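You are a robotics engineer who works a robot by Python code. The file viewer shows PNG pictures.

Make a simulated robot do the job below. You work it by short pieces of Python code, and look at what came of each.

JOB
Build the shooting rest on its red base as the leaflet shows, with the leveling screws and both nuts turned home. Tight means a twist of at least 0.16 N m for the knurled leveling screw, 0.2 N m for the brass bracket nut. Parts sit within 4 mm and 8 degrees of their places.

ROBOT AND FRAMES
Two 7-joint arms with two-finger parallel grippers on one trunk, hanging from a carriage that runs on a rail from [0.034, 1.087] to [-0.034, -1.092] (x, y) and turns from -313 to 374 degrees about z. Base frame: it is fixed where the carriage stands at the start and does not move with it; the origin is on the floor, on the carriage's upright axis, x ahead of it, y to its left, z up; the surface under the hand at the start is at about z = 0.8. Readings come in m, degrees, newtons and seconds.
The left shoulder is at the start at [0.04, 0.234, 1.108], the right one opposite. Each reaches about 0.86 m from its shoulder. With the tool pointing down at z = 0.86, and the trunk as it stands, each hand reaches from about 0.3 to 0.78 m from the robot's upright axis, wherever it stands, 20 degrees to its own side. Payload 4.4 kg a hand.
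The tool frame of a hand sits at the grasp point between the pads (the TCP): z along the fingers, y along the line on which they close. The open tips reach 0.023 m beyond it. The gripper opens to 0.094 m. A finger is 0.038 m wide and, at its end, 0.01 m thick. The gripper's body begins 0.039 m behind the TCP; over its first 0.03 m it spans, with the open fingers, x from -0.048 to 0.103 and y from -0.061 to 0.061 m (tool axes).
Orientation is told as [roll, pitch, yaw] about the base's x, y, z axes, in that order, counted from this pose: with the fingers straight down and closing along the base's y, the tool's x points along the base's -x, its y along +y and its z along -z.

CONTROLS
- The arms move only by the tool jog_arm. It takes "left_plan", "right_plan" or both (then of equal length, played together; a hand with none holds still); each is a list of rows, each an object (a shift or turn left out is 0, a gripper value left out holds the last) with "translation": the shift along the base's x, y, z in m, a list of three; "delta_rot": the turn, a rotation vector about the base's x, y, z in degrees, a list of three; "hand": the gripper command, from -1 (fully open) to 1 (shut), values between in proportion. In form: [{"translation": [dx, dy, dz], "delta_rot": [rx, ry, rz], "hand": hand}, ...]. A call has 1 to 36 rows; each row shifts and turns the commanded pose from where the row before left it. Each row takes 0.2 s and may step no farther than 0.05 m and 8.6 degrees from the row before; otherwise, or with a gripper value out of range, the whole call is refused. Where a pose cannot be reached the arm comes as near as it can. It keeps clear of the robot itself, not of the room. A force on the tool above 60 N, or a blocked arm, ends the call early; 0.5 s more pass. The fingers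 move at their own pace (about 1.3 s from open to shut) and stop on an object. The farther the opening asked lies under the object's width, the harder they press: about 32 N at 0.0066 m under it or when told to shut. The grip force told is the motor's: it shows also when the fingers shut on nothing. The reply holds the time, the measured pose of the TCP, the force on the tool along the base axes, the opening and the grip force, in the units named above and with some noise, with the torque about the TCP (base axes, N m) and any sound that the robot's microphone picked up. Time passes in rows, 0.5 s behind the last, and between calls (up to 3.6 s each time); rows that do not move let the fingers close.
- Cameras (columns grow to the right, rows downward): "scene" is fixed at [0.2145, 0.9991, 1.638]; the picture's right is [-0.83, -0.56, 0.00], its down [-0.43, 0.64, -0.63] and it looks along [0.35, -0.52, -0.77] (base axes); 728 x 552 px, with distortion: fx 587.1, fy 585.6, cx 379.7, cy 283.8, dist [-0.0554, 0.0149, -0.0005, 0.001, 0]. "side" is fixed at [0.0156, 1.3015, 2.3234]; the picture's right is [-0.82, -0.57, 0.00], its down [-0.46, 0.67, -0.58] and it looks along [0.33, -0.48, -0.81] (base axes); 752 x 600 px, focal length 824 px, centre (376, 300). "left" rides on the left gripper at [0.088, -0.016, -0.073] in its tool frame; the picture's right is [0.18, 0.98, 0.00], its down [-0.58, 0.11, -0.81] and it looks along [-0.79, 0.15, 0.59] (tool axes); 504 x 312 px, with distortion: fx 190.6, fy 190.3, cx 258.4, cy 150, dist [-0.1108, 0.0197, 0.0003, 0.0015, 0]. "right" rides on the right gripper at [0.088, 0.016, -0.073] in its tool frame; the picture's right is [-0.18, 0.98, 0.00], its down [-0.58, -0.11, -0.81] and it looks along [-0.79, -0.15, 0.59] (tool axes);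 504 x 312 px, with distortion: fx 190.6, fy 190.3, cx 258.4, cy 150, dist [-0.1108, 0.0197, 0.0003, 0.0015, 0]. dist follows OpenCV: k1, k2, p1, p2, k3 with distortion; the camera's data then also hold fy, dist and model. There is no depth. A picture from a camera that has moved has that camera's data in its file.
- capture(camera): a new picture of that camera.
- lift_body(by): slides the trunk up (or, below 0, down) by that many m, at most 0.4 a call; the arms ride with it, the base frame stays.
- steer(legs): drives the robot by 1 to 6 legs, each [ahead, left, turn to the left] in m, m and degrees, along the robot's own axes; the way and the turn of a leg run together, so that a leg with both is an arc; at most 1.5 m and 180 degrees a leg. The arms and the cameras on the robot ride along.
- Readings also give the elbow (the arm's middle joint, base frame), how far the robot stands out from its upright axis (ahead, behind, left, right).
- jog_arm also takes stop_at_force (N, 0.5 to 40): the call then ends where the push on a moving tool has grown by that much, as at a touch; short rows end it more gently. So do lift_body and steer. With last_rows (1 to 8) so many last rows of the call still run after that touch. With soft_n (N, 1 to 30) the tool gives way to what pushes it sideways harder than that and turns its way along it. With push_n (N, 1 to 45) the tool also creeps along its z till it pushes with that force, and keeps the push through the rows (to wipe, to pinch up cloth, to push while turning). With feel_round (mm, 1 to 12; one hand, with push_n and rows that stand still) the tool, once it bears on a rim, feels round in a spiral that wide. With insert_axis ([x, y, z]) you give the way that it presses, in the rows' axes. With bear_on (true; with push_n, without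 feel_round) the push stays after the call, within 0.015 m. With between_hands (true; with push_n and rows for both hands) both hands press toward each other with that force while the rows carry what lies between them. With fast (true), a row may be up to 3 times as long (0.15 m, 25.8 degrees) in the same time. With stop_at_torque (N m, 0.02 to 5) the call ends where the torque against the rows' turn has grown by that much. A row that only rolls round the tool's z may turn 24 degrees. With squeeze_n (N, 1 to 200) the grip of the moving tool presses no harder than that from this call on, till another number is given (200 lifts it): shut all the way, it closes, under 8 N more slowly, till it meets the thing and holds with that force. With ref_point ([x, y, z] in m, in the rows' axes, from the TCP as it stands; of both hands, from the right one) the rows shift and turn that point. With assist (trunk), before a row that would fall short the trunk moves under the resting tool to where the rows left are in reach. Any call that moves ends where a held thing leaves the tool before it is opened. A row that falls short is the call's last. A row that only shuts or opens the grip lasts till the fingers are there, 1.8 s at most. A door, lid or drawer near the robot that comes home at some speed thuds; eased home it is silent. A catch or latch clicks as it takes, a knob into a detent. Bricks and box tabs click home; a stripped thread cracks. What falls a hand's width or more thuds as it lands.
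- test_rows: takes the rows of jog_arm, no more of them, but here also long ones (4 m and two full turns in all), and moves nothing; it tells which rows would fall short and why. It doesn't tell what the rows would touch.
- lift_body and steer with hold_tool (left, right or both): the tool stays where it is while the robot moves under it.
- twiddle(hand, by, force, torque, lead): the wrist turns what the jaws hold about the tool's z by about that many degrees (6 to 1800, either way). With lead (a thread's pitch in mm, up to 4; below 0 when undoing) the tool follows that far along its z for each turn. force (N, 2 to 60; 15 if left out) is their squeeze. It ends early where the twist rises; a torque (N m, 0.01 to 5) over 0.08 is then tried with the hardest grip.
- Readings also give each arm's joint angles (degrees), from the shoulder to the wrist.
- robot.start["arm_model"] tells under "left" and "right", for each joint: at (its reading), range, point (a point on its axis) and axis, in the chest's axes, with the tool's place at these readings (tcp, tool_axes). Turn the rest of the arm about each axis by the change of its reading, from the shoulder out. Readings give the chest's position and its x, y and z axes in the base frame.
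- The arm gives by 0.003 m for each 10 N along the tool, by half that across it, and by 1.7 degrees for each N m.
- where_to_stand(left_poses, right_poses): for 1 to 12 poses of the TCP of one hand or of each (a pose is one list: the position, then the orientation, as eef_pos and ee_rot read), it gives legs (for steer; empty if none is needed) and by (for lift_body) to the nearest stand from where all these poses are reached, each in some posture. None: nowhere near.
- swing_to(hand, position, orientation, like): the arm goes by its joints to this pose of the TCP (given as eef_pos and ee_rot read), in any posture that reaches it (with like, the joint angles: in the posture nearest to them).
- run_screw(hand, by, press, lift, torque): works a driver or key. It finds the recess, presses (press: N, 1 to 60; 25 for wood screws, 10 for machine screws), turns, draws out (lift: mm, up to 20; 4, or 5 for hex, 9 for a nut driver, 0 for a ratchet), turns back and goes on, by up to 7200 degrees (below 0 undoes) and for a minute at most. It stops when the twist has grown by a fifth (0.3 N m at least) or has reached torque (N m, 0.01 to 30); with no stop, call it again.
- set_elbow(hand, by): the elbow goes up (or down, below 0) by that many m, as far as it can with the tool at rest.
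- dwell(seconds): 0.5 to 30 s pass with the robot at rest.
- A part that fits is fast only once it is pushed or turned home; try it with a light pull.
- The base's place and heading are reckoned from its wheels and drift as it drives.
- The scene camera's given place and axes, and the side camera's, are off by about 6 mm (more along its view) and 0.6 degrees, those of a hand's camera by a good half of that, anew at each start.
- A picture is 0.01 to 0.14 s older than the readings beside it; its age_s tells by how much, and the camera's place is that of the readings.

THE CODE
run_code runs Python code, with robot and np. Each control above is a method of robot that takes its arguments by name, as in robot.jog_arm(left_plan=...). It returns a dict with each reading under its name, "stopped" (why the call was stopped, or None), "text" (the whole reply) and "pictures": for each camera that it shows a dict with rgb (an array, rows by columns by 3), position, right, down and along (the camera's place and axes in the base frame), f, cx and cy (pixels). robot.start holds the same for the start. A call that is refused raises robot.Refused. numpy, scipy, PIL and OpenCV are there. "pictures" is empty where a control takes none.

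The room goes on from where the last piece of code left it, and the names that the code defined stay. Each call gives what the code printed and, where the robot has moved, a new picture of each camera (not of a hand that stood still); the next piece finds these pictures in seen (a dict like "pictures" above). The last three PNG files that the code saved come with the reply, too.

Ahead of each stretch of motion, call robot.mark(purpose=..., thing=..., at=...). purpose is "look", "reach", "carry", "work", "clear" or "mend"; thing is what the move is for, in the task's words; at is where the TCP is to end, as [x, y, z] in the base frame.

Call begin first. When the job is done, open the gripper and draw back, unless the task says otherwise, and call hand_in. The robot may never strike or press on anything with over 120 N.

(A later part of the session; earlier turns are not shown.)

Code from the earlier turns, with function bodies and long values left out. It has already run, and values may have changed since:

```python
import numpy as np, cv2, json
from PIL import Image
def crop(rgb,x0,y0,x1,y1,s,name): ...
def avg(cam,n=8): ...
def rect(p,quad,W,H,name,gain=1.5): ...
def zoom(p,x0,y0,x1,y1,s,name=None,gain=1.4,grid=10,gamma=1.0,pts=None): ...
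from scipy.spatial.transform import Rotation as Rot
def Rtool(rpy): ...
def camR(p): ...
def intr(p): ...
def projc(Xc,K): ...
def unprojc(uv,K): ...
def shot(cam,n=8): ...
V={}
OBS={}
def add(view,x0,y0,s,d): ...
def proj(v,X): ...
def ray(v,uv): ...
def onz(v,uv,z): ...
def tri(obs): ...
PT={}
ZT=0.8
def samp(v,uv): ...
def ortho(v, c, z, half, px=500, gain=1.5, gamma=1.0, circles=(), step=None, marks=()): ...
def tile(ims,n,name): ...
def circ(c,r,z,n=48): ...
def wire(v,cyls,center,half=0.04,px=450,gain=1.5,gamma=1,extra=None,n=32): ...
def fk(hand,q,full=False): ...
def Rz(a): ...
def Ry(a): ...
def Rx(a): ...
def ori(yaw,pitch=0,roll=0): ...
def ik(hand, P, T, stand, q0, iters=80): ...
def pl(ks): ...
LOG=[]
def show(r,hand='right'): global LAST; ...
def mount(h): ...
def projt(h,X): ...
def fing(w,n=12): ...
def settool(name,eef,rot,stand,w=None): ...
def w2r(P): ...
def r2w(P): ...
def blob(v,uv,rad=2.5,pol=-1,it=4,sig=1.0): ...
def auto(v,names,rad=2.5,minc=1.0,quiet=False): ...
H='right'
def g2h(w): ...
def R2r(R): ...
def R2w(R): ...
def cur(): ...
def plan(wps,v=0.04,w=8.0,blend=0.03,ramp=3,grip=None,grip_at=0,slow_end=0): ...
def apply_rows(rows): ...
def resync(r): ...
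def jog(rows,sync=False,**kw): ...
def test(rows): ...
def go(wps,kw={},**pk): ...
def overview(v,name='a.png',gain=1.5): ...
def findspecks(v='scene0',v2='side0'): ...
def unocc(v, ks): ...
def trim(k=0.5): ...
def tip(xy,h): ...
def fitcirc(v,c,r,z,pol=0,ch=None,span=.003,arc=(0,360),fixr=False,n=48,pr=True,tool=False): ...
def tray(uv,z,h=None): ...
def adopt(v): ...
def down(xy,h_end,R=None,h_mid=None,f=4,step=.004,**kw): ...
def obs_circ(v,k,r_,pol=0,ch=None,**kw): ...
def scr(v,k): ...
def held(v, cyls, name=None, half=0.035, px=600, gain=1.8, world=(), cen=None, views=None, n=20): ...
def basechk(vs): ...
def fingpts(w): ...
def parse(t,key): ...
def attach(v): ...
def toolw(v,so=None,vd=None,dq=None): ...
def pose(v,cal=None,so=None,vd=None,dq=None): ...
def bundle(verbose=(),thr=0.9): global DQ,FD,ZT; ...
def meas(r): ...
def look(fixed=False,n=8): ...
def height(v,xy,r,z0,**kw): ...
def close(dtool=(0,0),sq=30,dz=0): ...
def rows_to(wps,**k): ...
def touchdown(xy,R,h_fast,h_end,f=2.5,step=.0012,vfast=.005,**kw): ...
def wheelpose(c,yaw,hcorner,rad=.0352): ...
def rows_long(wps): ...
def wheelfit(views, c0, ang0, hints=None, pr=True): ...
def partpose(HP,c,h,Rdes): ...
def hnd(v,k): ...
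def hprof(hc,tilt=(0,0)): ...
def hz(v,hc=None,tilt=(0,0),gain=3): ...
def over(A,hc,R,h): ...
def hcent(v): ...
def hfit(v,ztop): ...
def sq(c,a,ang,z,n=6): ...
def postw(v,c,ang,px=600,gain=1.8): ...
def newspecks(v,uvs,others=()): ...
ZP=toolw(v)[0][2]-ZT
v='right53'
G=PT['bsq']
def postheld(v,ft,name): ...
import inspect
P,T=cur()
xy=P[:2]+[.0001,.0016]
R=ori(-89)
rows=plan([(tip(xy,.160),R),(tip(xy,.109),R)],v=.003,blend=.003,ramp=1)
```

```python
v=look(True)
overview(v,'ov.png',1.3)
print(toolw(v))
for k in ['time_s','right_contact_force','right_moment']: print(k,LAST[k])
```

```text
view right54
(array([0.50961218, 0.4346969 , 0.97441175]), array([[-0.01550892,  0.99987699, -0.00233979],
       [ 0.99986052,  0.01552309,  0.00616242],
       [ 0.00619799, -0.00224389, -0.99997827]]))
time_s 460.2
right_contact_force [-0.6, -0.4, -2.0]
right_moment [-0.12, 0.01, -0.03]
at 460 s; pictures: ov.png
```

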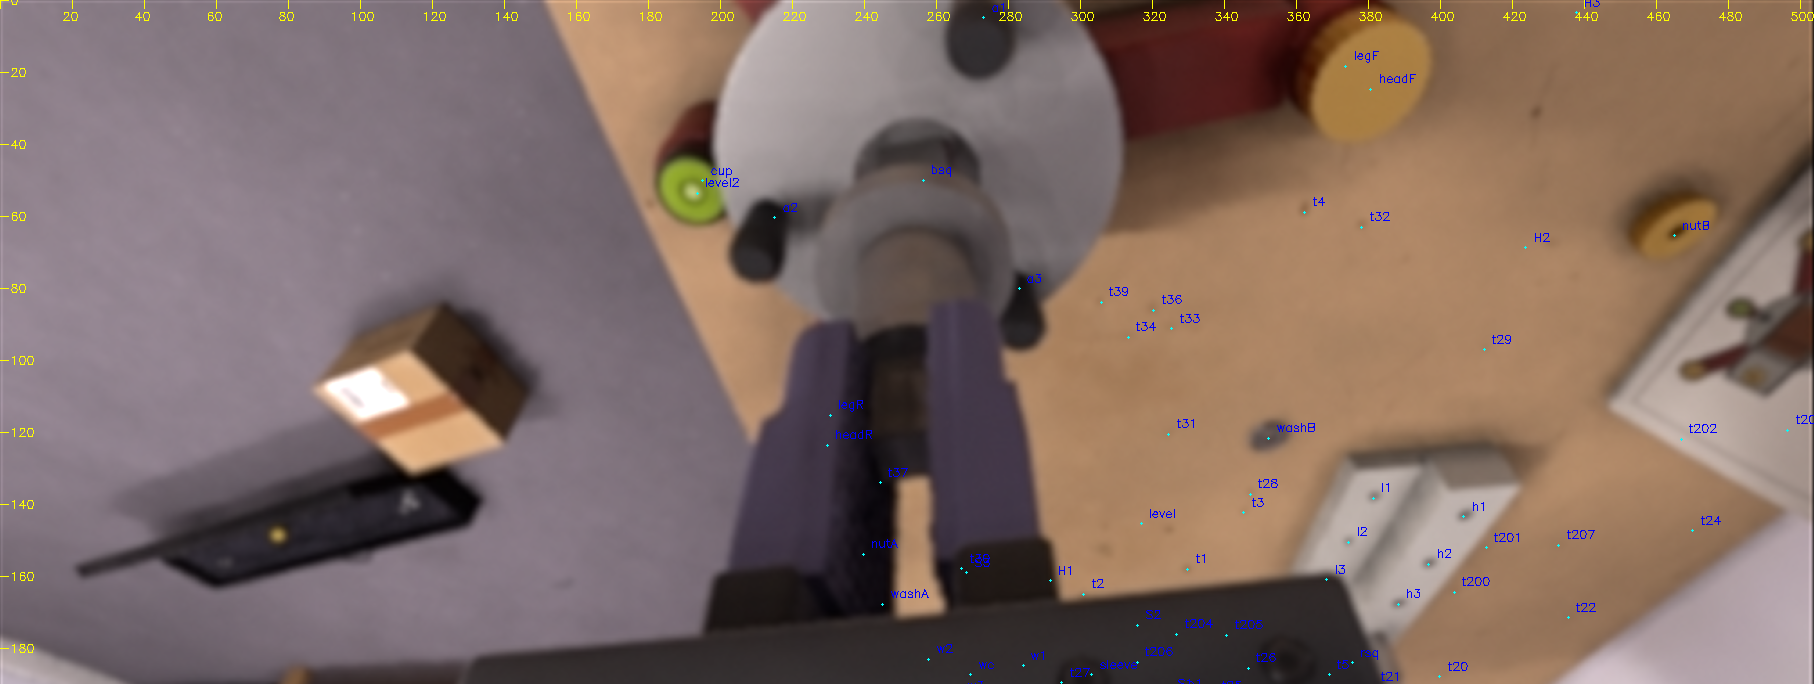

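```python
auto(v,[k for k in PT if k[0] in 'tlh' and k[1:].isdigit()]+['level2','washB'],2.5,1.0)
obs_circ(v,'headF',.017,pol=0,ch=None,span=2) if False else None
bundle(('bsq',))
print(G)
foot=postheld(v,(-.0012,-.0006),'b.png')
a=zoom(V[v],225,20,295,80,14,None,2.0,0,1)
b=zoom(V['right53'],225,20,295,80,14,None,2.0,0,1)
Image.fromarray(np.hstack([a,b])).save('a.png')
```

```text
right54 h1(14.4,0.6) h2(12.9,0.5) h3(11.1,0.4) l1(10.9,0.6) l2(7.2,0.4) l3(11.6,1.6) t1(3.5,0.3) t3(1.7,0.5) t4(5.5,0.9) t21(4.5,1.9) t27(3.3,0.5) t28(1.8,0.6) t29(1.4,0.9) t31(1.2,0.7) t32(3.3,0.9) t33(1.4,0.7) t34(1.3,0.6) t36(2.8,0.7) t39(1.9,0.6) t200(4.5,2.0) t201(5.0,1.4)
  res right54 l3 [-1.45 -0.26]
  res right54 t21 [-1.63 -0.61]
  res right54 t200 [1.23 0.86]
  res right54 t201 [ 1.42 -0.05]
ZT 0.7991 cost 401.7 camR [3.1 2.7 2. ] [-0.06  0.21  0.19] DQ [-0.02 -0.01 -0.02 -0.03  0.04 -0.02  0.01]
stand [ 0.5 -1.7] 0.15 last view d right54 [ 0.2 -0.8 -0. ] [ 0.03 -0.07 -0.08]
bsq [0.5105 0.4334 0.8619] h=62.8
[0.51042579 0.43344501 0.86181469]
foot [0.50931441 0.43305957 0.86147733] [1.11138258 0.38543622 0.33735648] yaw 89.20439934874159 [ 0.39055677  0.0472746  -0.20453904]
at 460 s; pictures: b.png, a.png
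```

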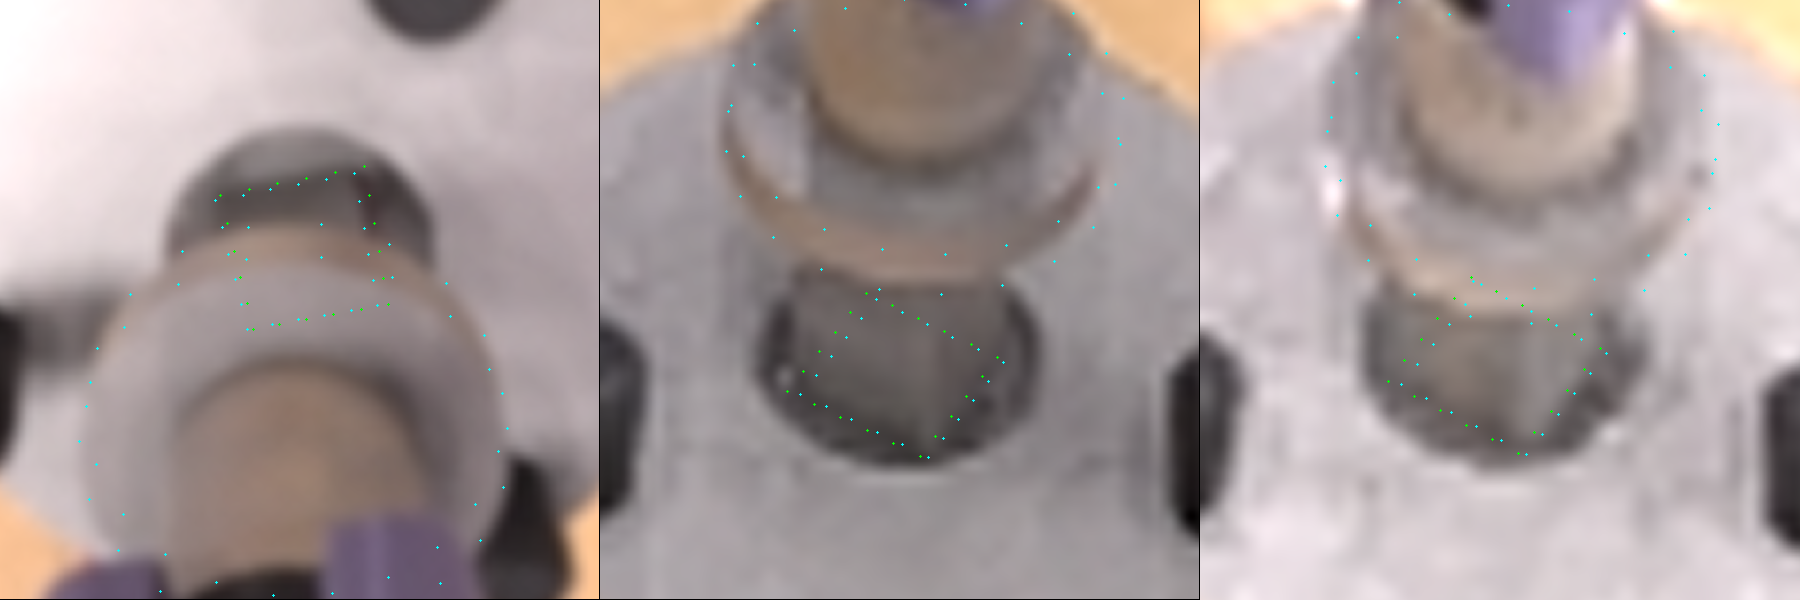

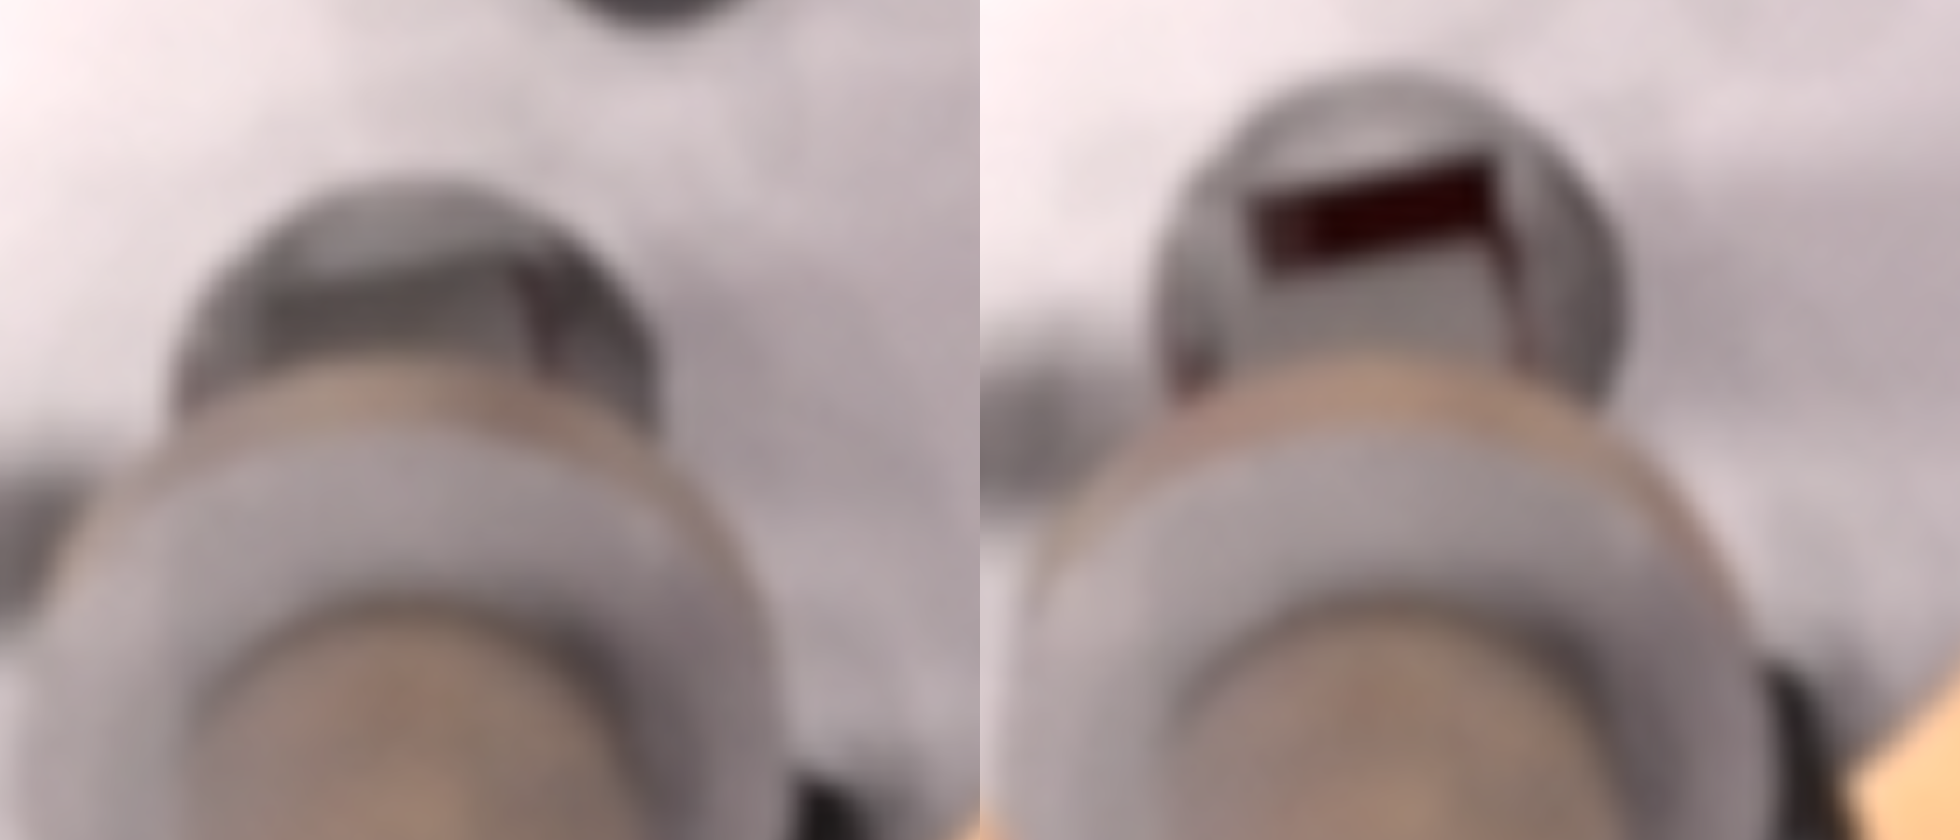

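```python
G=PT['bsq'].copy()
ims=[]
for vv in ('right53','right54'):
    o=ortho(vv,G[:2],G[2],.022,0.00005,2.0)
    ims.append(o)
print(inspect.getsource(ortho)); print([i.shape for i in ims])
Image.fromarray(np.hstack(ims)).save('a.png')
```

```text
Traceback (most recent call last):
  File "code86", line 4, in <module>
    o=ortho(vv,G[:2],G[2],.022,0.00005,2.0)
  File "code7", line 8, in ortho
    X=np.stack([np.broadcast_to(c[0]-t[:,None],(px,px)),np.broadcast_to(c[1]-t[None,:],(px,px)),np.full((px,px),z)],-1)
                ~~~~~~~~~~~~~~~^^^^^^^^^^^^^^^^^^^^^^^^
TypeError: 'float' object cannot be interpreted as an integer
at 460 s; pictures: none, as the robot has not moved
```

```python
ims=[]
for vv in ('right53','right54'):
    o=np.array(ortho(vv,G[:2],G[2],.022,880,2.0)).copy()
    s=880/.044
    for X in sq(G,.0181,1,G[2],9):
        cv2.circle(o,(int(440-(X[1]-G[1])*s),int(440-(X[0]-G[0])*s)),2,(0,255,0),-1)
    ims.append(o)
Image.fromarray(np.hstack(ims)).save('a.png')
```

```text
at 460 s; pictures: a.png
```

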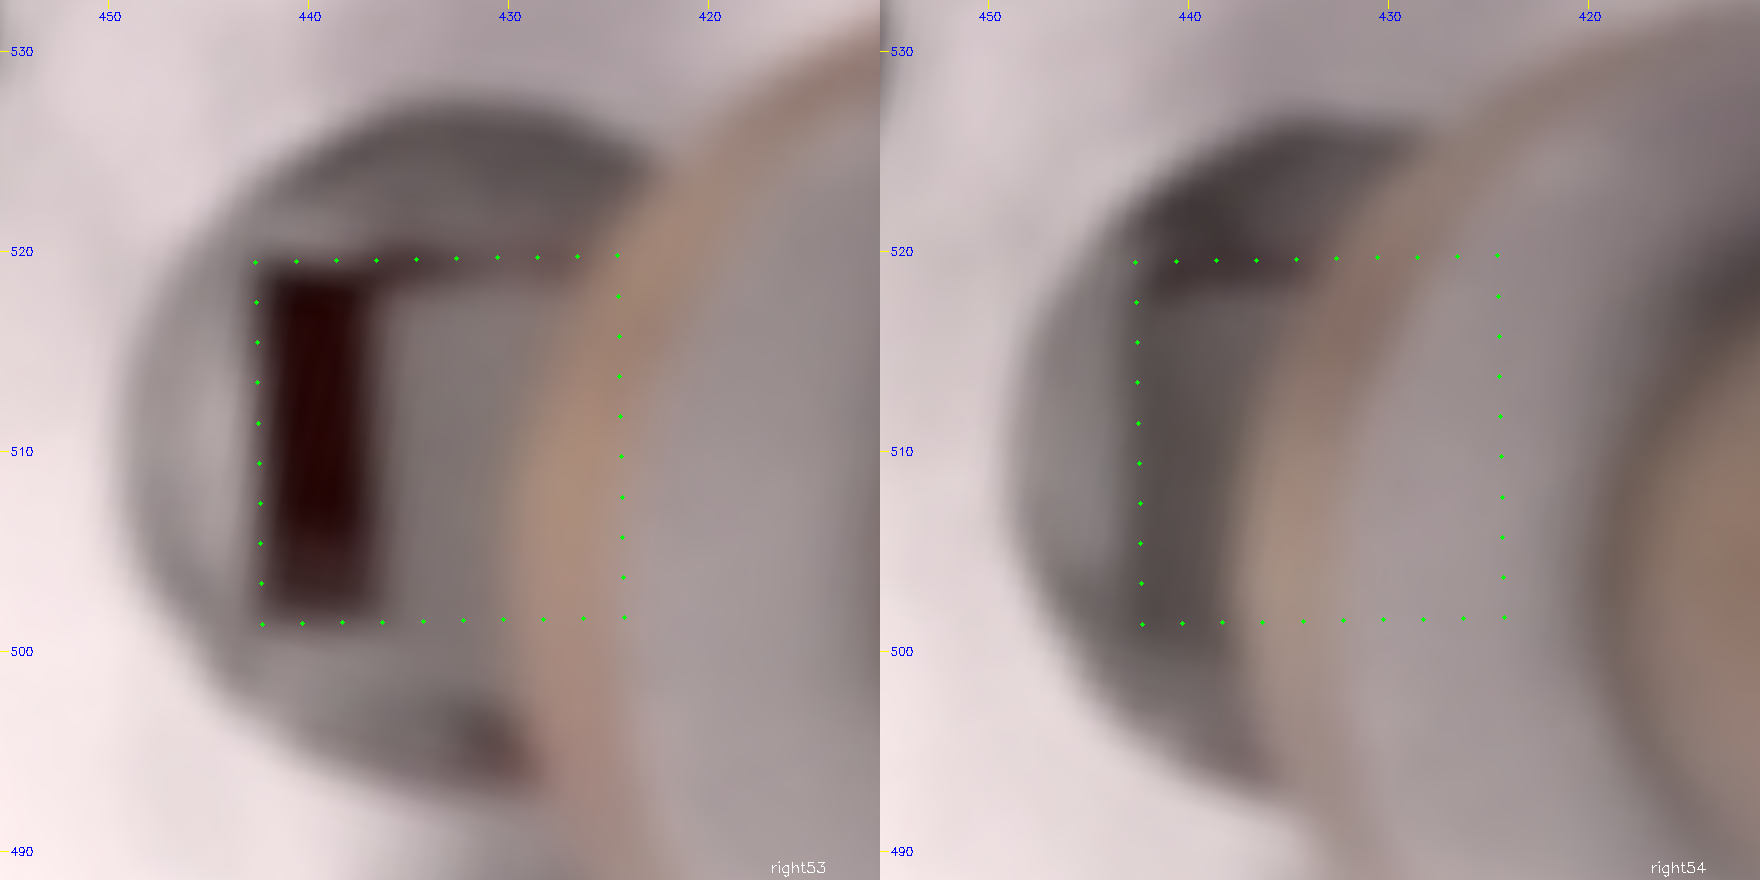

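```python
adopt('right54'); P,T=cur()
xy=P[:2]+[.0014,-.0009]
robot.mark(purpose='carry',thing='centre post',at=tip(xy,.113).tolist())
rows=plan([np.r_[xy,P[2]+.0003]],v=.001,ramp=1)+[{'translation':[0,0,0]}]
rows+=[{'translation':[0,0,-.001]}]*3+[{'translation':[0,0,-.002]}]*2+[{'translation':[0,0,-.004]}]*9
print(len(rows))
r=jog(rows,stop_at_force=6)
```

```text
17
time_s: 462.2 | eef_pos: [0.5117, 0.4333, 0.9724] | ee_rot: [-0.1, 0.4, -89.3] | contact_force: [-0.6, -1.0, -4.4] | moment: [-0.04, -0.01, 0.0] | gripper_width: 0.0115 | finger_force: 32.0 | joint angles: [98.2, 65.6, -96.4, 105.7, -86.6, 89.6, 21.5] | right joints allow a turn about the tool's z of: [150.0, -190.0] | robot x, y, heading: [0.0063, 0.0777, 72.1] | chest position: [0.0021, 0.078, 1.1107] | stopped in row 8 (right hand): the force on the tool changed by as much as was asked; the commanded pose now lies on the row's line, as far along as the tool got
STOPPED: stopped in row 8 (right hand): the force on the tool changed by as much as was asked; the commanded pose now lies on the row's line, as far along as the tool got
   meas-cmd mm [-0.1  0.4 40.4] deg [-0.02  0.11  0.03] world [0.5112 0.433  0.9721] tip h 150.0
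at 462 s; pictures: scene, side
```

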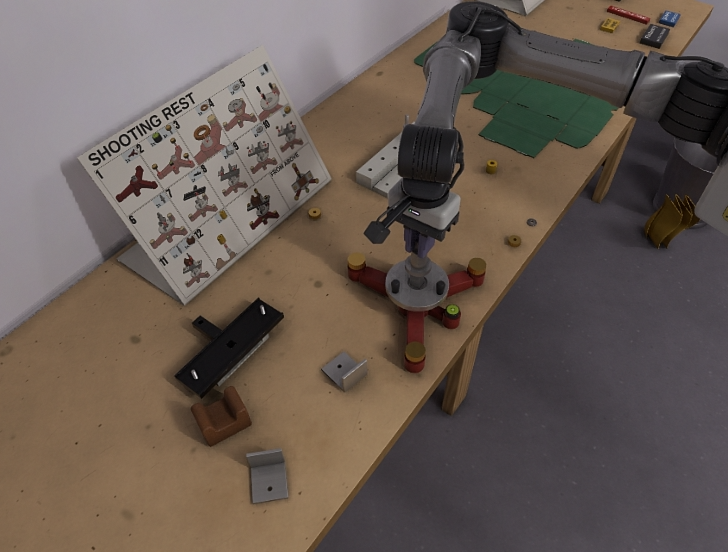

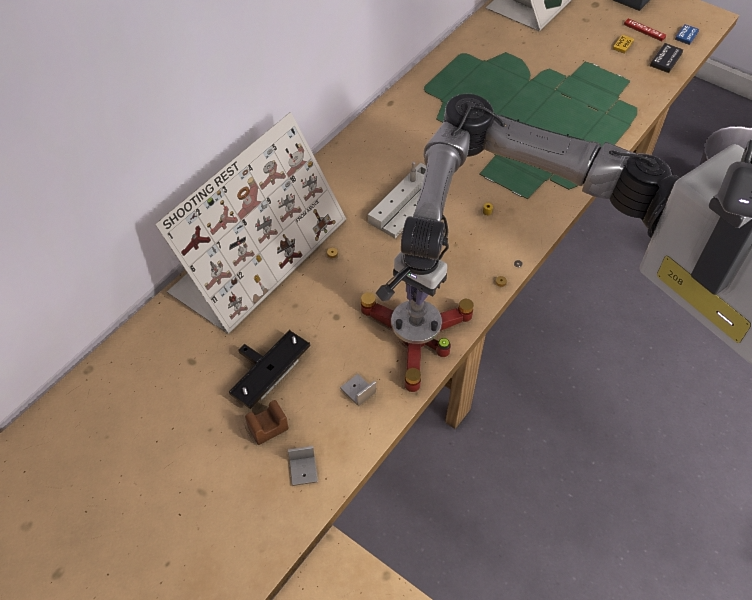

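```python
for t in LOG[-7:]:
    print([l for l in t.split('\n') if l.startswith(('time','right_contact','right_moment','right_eef','right_gripper'))])
v=look(True)
auto(v,['h1','h2','h3','l1','l2','t1','t3','t4','t27','t28','t29','t31','t32','t33','t34','t36','t39'],2.5,1.0)
for k in ['l3','t21','t200','t201']: OBS.pop(('right54',k),None)
bundle(('bsq',))
ims=[]
for vv in ('right54',v):
    o=np.array(ortho(vv,G[:2],G[2],.03,880,2.0)).copy()
    s=880/.06
    for X in sq(G,.0181,1,G[2],9):
        cv2.circle(o,(int(440-(X[1]-G[1])*s),int(440-(X[0]-G[0])*s)),2,(0,255,0),-1)
    ims.append(o)
Image.fromarray(np.hstack(ims)).save('a.png')
foot=postheld(v,(-.0003,-.0008),'b.png')
a=zoom(V['right54'],215,20,305,140,8,None,2.0,0,1)
b=zoom(V[v],215,20,305,140,8,None,2.0,0,1)
Image.fromarray(np.hstack([a,b])).save('c.png')
```

```text
['time_s: 448.8', 'right_eef_pos: [0.7203, 0.0989, 0.9809]', 'right_contact_force: [0.1, 0.0, 0.7]', 'right_moment: [0.0, -0.01, -0.01]', 'right_gripper_width: 0.0313']
['time_s: 451.1', 'right_eef_pos: [0.9109, 0.0052, 0.9473]', 'right_contact_force: [-0.4, 0.1, -0.6]', 'right_moment: [0.03, -0.01, 0.0]', 'right_gripper_width: 0.0313']
['time_s: 452.5', 'right_eef_pos: [0.911, 0.0076, 0.9118]', 'right_contact_force: [0.1, 0.5, -0.9]', 'right_moment: [0.0, -0.02, -0.05]', 'right_gripper_width: 0.0313']
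['time_s: 453.5', 'right_eef_pos: [0.911, 0.0076, 0.9118]', 'right_contact_force: [-0.4, 0.5, -0.2]', 'right_moment: [0.0, -0.01, -0.01]', 'right_gripper_width: 0.0116']
['time_s: 458.4', 'right_eef_pos: [0.5101, 0.433, 0.9874]', 'right_contact_force: [-0.6, 0.3, -3.0]', 'right_moment: [0.01, 0.01, 0.03]', 'right_gripper_width: 0.0116']
['time_s: 460.2', 'right_eef_pos: [0.51, 0.4346, 0.9744]', 'right_contact_force: [-0.6, -0.4, -2.0]', 'right_moment: [-0.12, 0.01, -0.03]', 'right_gripper_width: 0.0115']
['time_s: 462.2', 'right_eef_pos: [0.5117, 0.4333, 0.9724]', 'right_contact_force: [-0.6, -1.0, -4.4]', 'right_moment: [-0.04, -0.01, 0.0]', 'right_gripper_width: 0.0115']
view right55
right55 h1(14.0,0.4) h2(12.9,0.4) h3(10.8,0.3) l1(10.5,0.3) l2(9.8,0.3) t1(1.9,0.6) t3(2.2,0.3) t4(5.6,0.2) t27(3.2,0.3) t28(1.8,0.1) t29(1.4,0.2) t31(1.3,0.1) t32(3.3,0.1) t33(1.5,0.2) t34(1.4,0.1) t36(2.8,0.1) t39(2.3,0.3)
ZT 0.7991 cost 371.1 camR [3.1 2.7 2. ] [-0.07  0.21  0.19] DQ [-0.03 -0.01 -0.02 -0.03  0.05 -0.02  0.  ]
stand [ 0.5 -1.2] 0.12 last view d right55 [0.  0.2 0.1] [-0.04 -0.03 -0.08]
bsq [0.5105 0.4334 0.8619] h=62.8
foot [0.51077081 0.43280875 0.85940351] [-0.23893133  0.60022667  2.48283817] yaw 89.26401246468548 [ 0.32405051  0.17827898 -0.26450579]
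at 462 s; pictures: a.png, b.png, c.png
```

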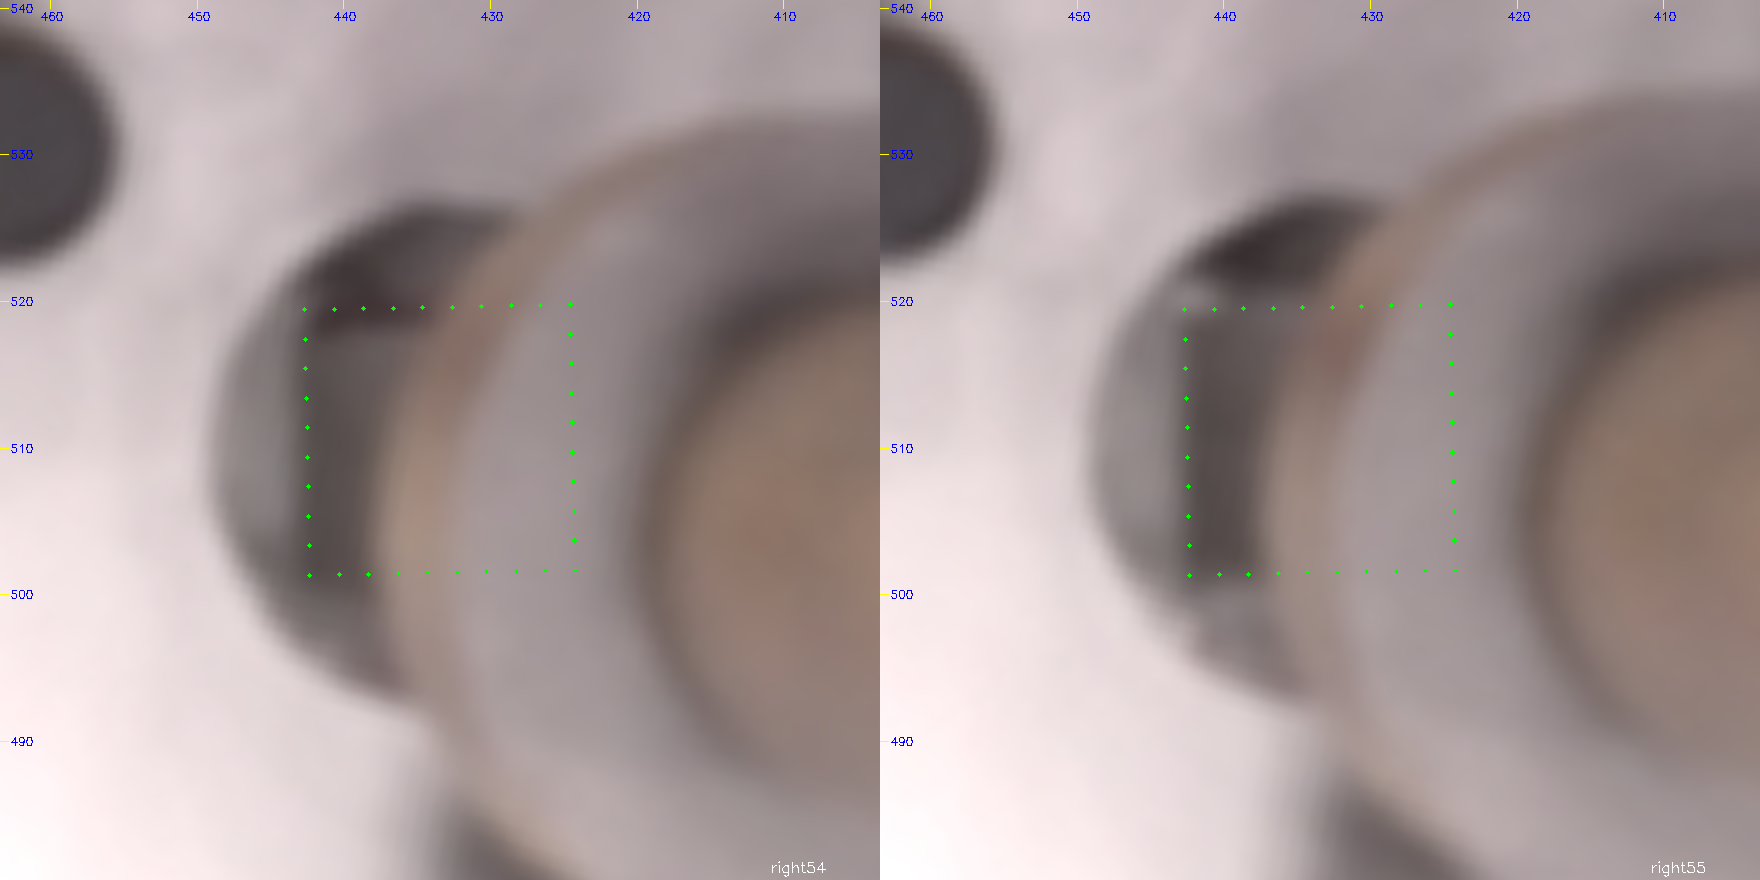

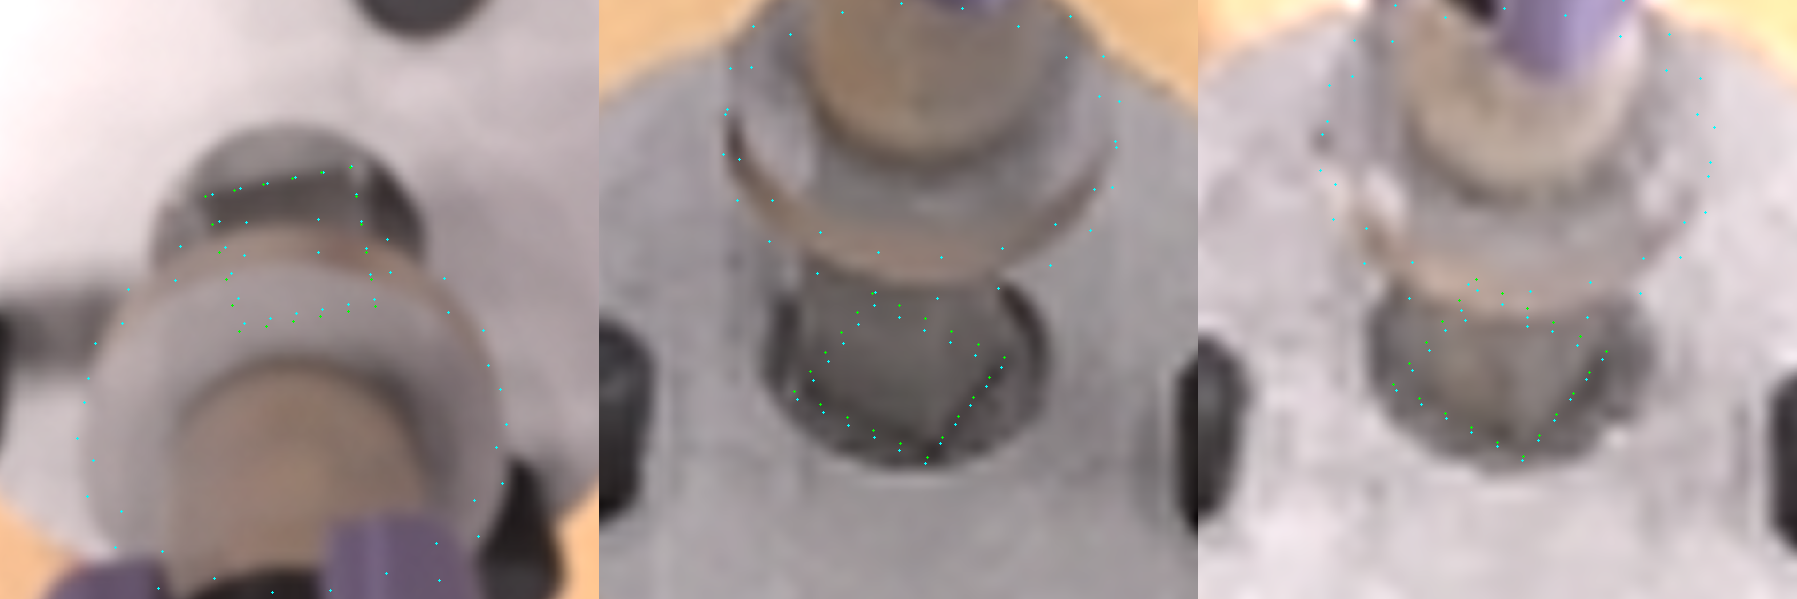

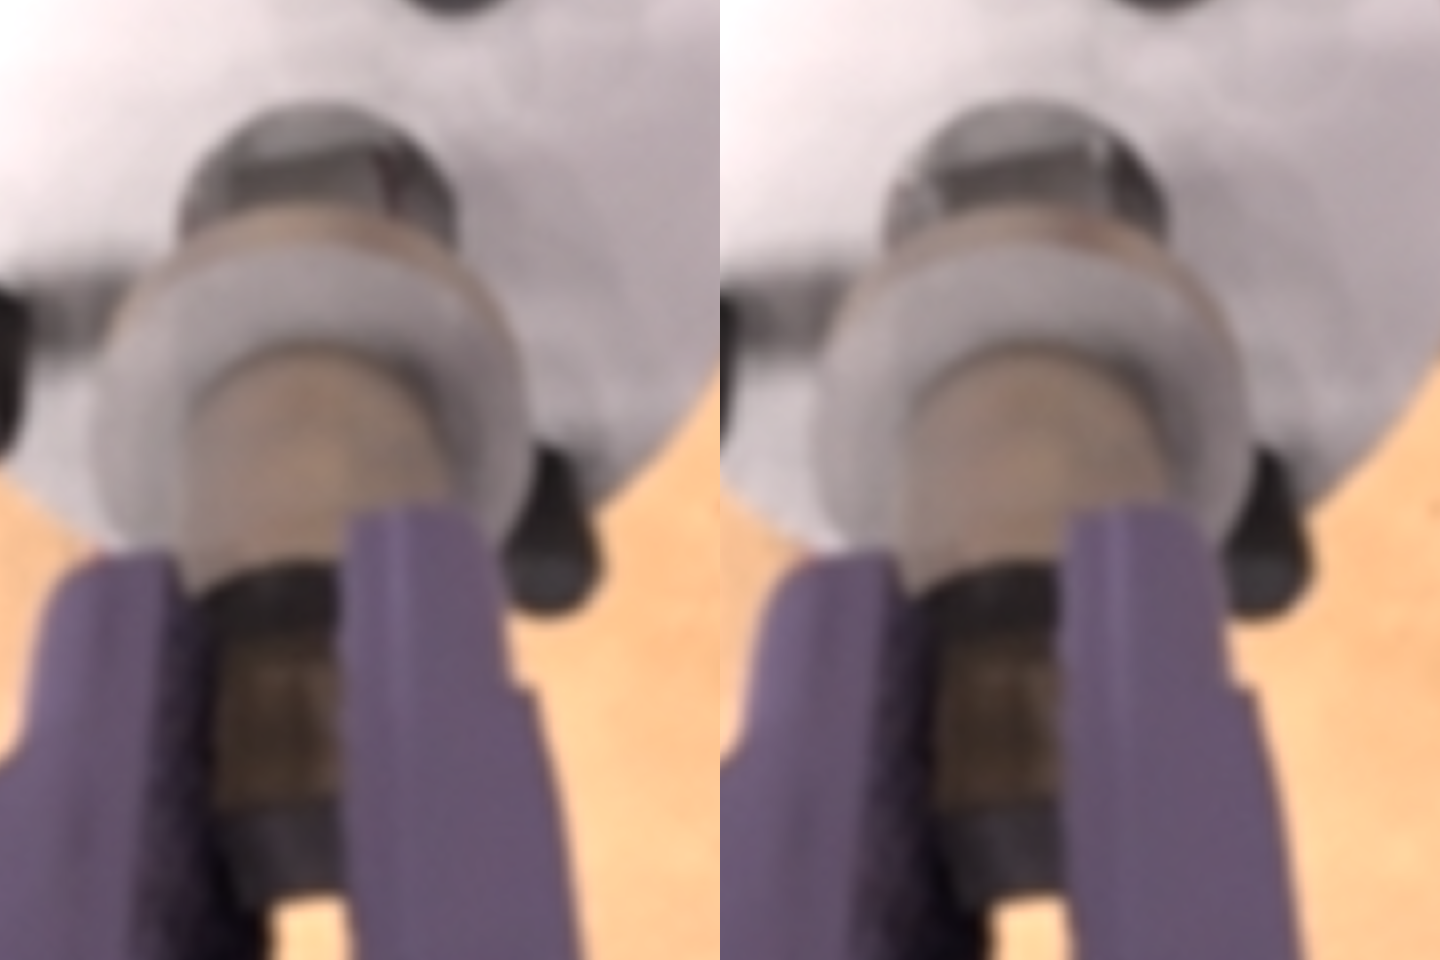

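```python
adopt(v); P,T=cur()
robot.mark(purpose='work',thing='centre post',at=tip(P[:2],.113).tolist())
rows=[{'translation':[0,0,-.002]}]*2+[{'translation':[-.00005,0,-.004]}]*7+[{'translation':[0,0,-.002]}]*7
r=jog(rows,stop_at_force=16)
```

```text
time_s: 465.6 | eef_pos: [0.5118, 0.433, 0.9347] | ee_rot: [0.0, 0.3, -89.3] | contact_force: [-1.6, -2.2, 10.5] | moment: [-0.25, -0.04, 0.01] | gripper_width: 0.0116 | finger_force: 32.1 | joint angles: [94.0, 65.4, -97.5, 105.7, -89.5, 85.6, 21.8] | right joints allow a turn about the tool's z of: [150.0, -190.0] | robot x, y, heading: [0.0063, 0.0777, 72.1] | chest position: [0.0027, 0.0782, 1.111]
   meas-cmd mm [-0.1  0.4  8. ] deg [-0.06 -0.11  0.06] world [0.5115 0.4328 0.9344] tip h 112.3
at 466 s; pictures: scene, right, side
```

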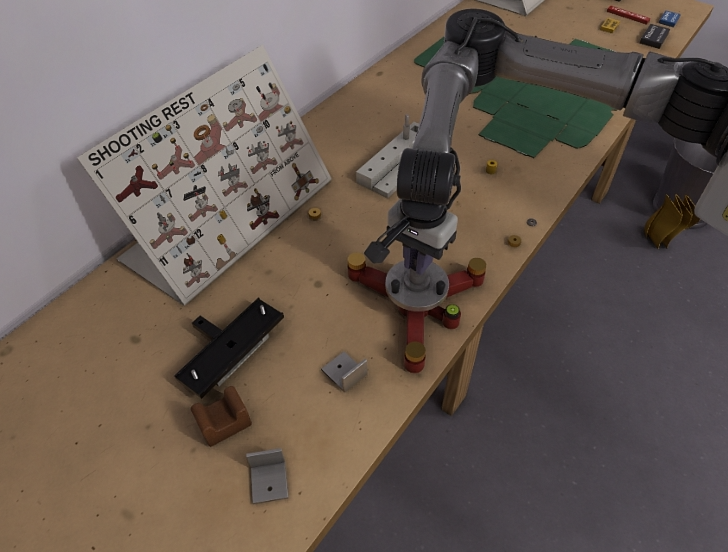

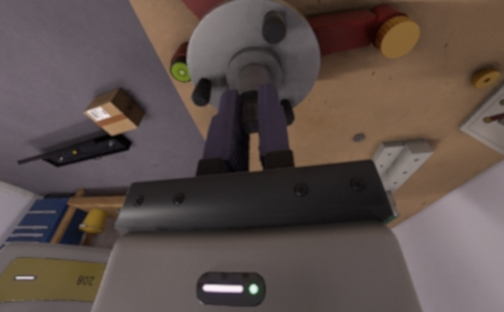

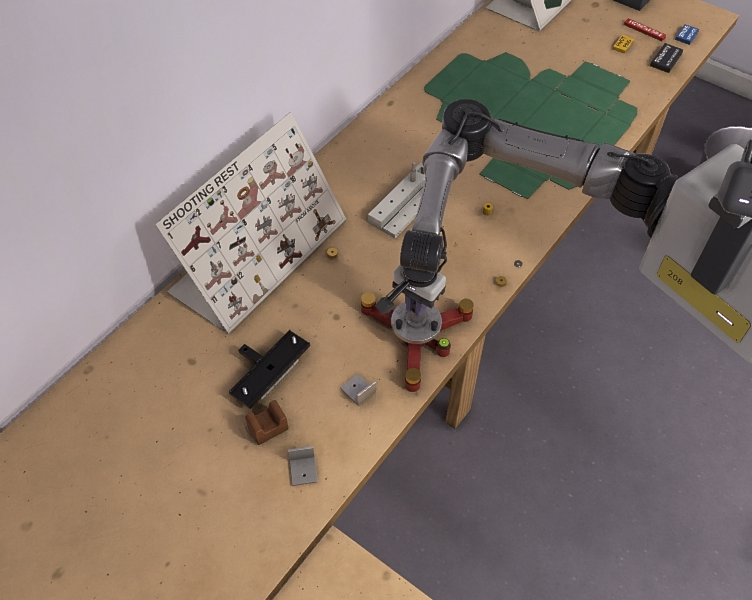

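```python
print(r['text'])
v=look(True)
auto(v,['h1','h2','h3','l1','l2','t1','t3','t4','t27','t28','t29','t31','t32','t33','t34','t36','t39'],2.5,1.0)
bundle(('bsq',))
print(toolw(v))
k=v[5:]; ims=[]
X=np.vstack([circ(G[:2],.0225,ZT+.066,24),circ(G[:2],.0225,ZT+.073,24)])
for vv in (v,'scene'+k,'side'+k):
    c=np.r_[G[:2],ZT+.075]; u=proj(vv,c); C,R=pose(vv); hp=.04*V[vv]['K'][0]/((c-C)@R)[2]
    ims.append(zoom(V[vv],u[0]-hp,u[1]-hp,u[0]+hp,u[1]+hp,300/hp,None,1.7,0,1,[((0,255,255),proj(vv,X))])[:600,:600])
tile(ims,3,'a.png')
a=zoom(V['right55'],215,20,305,140,8,None,2.0,0,1)
b=zoom(V[v],215,20,305,140,8,None,2.0,0,1)
Image.fromarray(np.hstack([a,b])).save('c.png')
```

```text
time_s: 465.6
left_eef_pos: [-0.2523, 0.4967, 1.0894]
left_ee_rot: [0.0, 0.0, 72.3]
left_contact_force: [-0.2, -0.5, 0.8]
left_moment: [-0.01, 0.01, 0.02]
left_gripper_width: 0.094
left_finger_force: 0.1
left_joint angles: [-2.1, 109.2, 19.6, 132.3, 115.6, -89.3, 45.9]
left_elbow: [-0.5304, 0.3255, 1.2432]
right_eef_pos: [0.5118, 0.433, 0.9347]
right_ee_rot: [0.0, 0.3, -89.3]
right_contact_force: [-1.6, -2.2, 10.5]
right_moment: [-0.25, -0.04, 0.01]
right_gripper_width: 0.0116
right_finger_force: 32.1
right_joint angles: [94.0, 65.4, -97.5, 105.7, -89.5, 85.6, 21.8]
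right_elbow: [0.6074, 0.1207, 1.1204]
right joints allow a turn about the tool's z of: [150.0, -190.0]
trunk travel left (down, up): [-0.328, 0.442]
robot x, y, heading: [0.0063, 0.0777, 72.1]
stands out: [0.607, 0.094, 0.666, 0.635]
chest position: [0.0027, 0.0782, 1.111]
chest axes: [[0.3039, 0.9527, 0.0001], [-0.9527, 0.3039, -0.0003], [-0.0003, -0.0001, 1.0]]
view right56
right56 h1(11.1,0.4) h2(11.6,0.4) h3(9.2,0.5) l1(9.5,0.4) l2(9.7,0.5) t4(6.6,0.6) t28(1.9,0.4) t29(1.5,0.6) t31(1.3,0.3) t32(3.4,0.6) t33(1.5,0.6) t34(1.5,0.6) t36(2.7,0.5) t39(2.1,0.6)
ZT 0.7991 cost 374.0 camR [3.1 2.7 2. ] [-0.07  0.21  0.19] DQ [-0.03 -0.01 -0.01 -0.03  0.05 -0.02  0.  ]
stand [ 0.4 -1.1] 0.11 last view d right56 [-0.2  0.4 -0.3] [ 0.01  0.04 -0.04]
bsq [0.5105 0.4334 0.8619] h=62.8
(array([0.51145618, 0.43280845, 0.93353503]), array([[-0.01358744,  0.99990688, -0.00126989],
       [ 0.99990125,  0.0135919 ,  0.00356942],
       [ 0.00358635, -0.00122126, -0.99999282]]))
at 466 s; pictures: a.png, c.png
```

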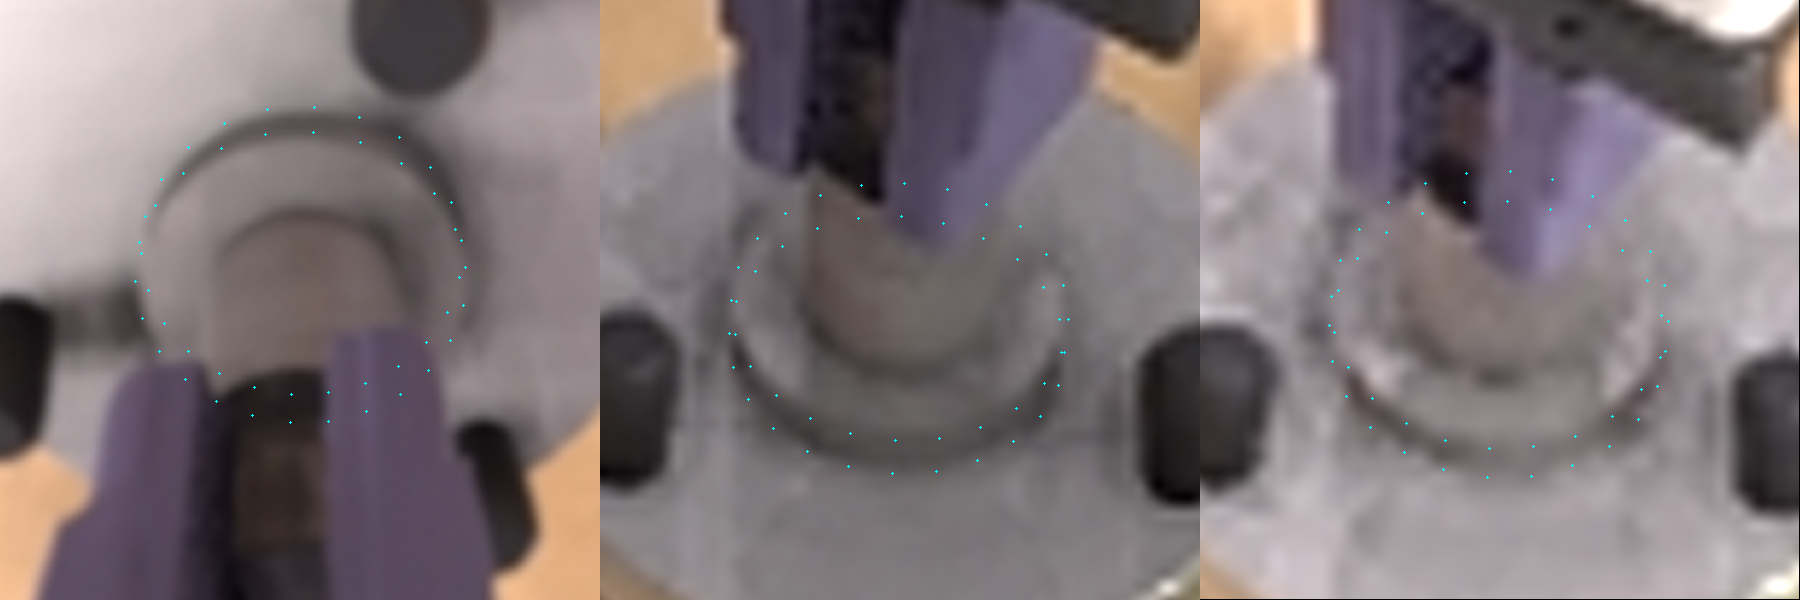

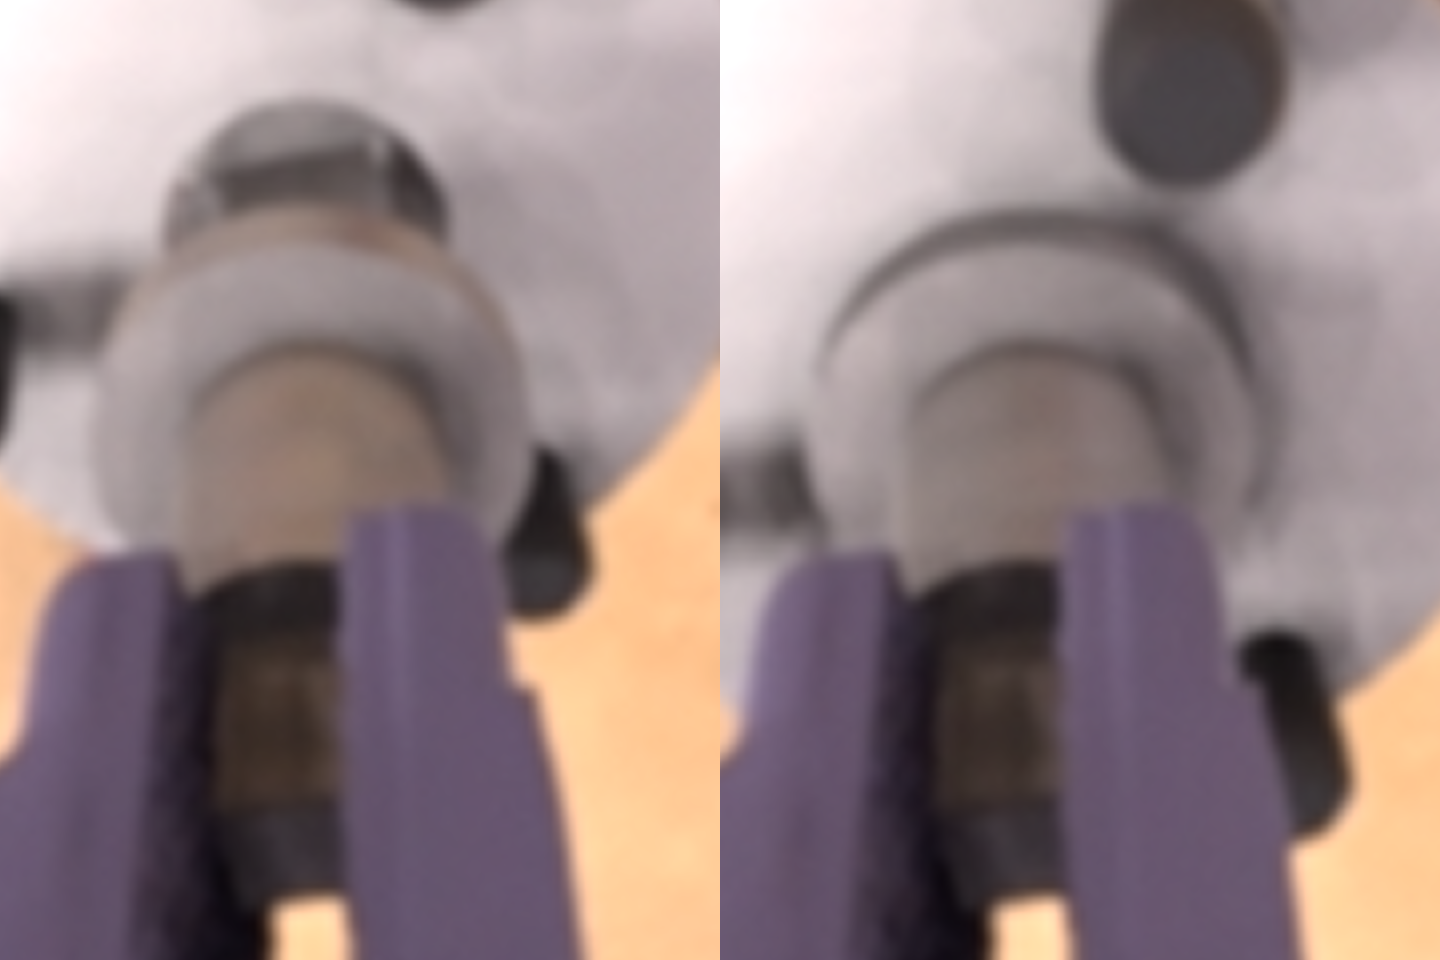

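```python
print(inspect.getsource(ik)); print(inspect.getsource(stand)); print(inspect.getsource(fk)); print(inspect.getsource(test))
seenst=[]
for t in LOG:
    l=[l for l in t.split('\n') if l.startswith('robot x')]
    if l and (not seenst or l[0][:32]!=seenst[-1][:32]): seenst.append(l[0]); print(l[0],[x for x in t.split('\n') if x.startswith(('left_eef_pos','left_elbow'))])
print({k:(PT[k].round(4)) for k in ['psq','ptab','studR','studL','br1','br2','washA','washB','nutA','nutB','rodtop','sleeve'] if k in PT})
print(list(PT.keys()))
```

```text
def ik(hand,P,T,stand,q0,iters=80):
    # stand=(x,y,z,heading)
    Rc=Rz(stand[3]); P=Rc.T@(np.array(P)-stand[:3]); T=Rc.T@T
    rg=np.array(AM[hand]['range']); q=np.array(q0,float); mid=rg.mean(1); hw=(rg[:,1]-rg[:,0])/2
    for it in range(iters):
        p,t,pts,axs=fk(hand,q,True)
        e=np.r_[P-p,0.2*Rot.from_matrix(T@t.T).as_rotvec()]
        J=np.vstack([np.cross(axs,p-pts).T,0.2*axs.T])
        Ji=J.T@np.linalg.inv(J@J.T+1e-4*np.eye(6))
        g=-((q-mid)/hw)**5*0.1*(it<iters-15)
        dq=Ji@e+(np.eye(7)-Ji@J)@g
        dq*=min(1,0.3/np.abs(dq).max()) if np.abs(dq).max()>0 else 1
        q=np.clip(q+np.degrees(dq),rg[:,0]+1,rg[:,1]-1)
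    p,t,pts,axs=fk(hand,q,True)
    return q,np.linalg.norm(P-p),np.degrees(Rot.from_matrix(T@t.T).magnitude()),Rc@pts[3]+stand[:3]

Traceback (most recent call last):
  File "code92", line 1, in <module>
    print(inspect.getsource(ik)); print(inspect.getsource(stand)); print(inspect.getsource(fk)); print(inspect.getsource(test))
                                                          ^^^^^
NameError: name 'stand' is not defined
at 466 s; pictures: none, as the robot has not moved
```

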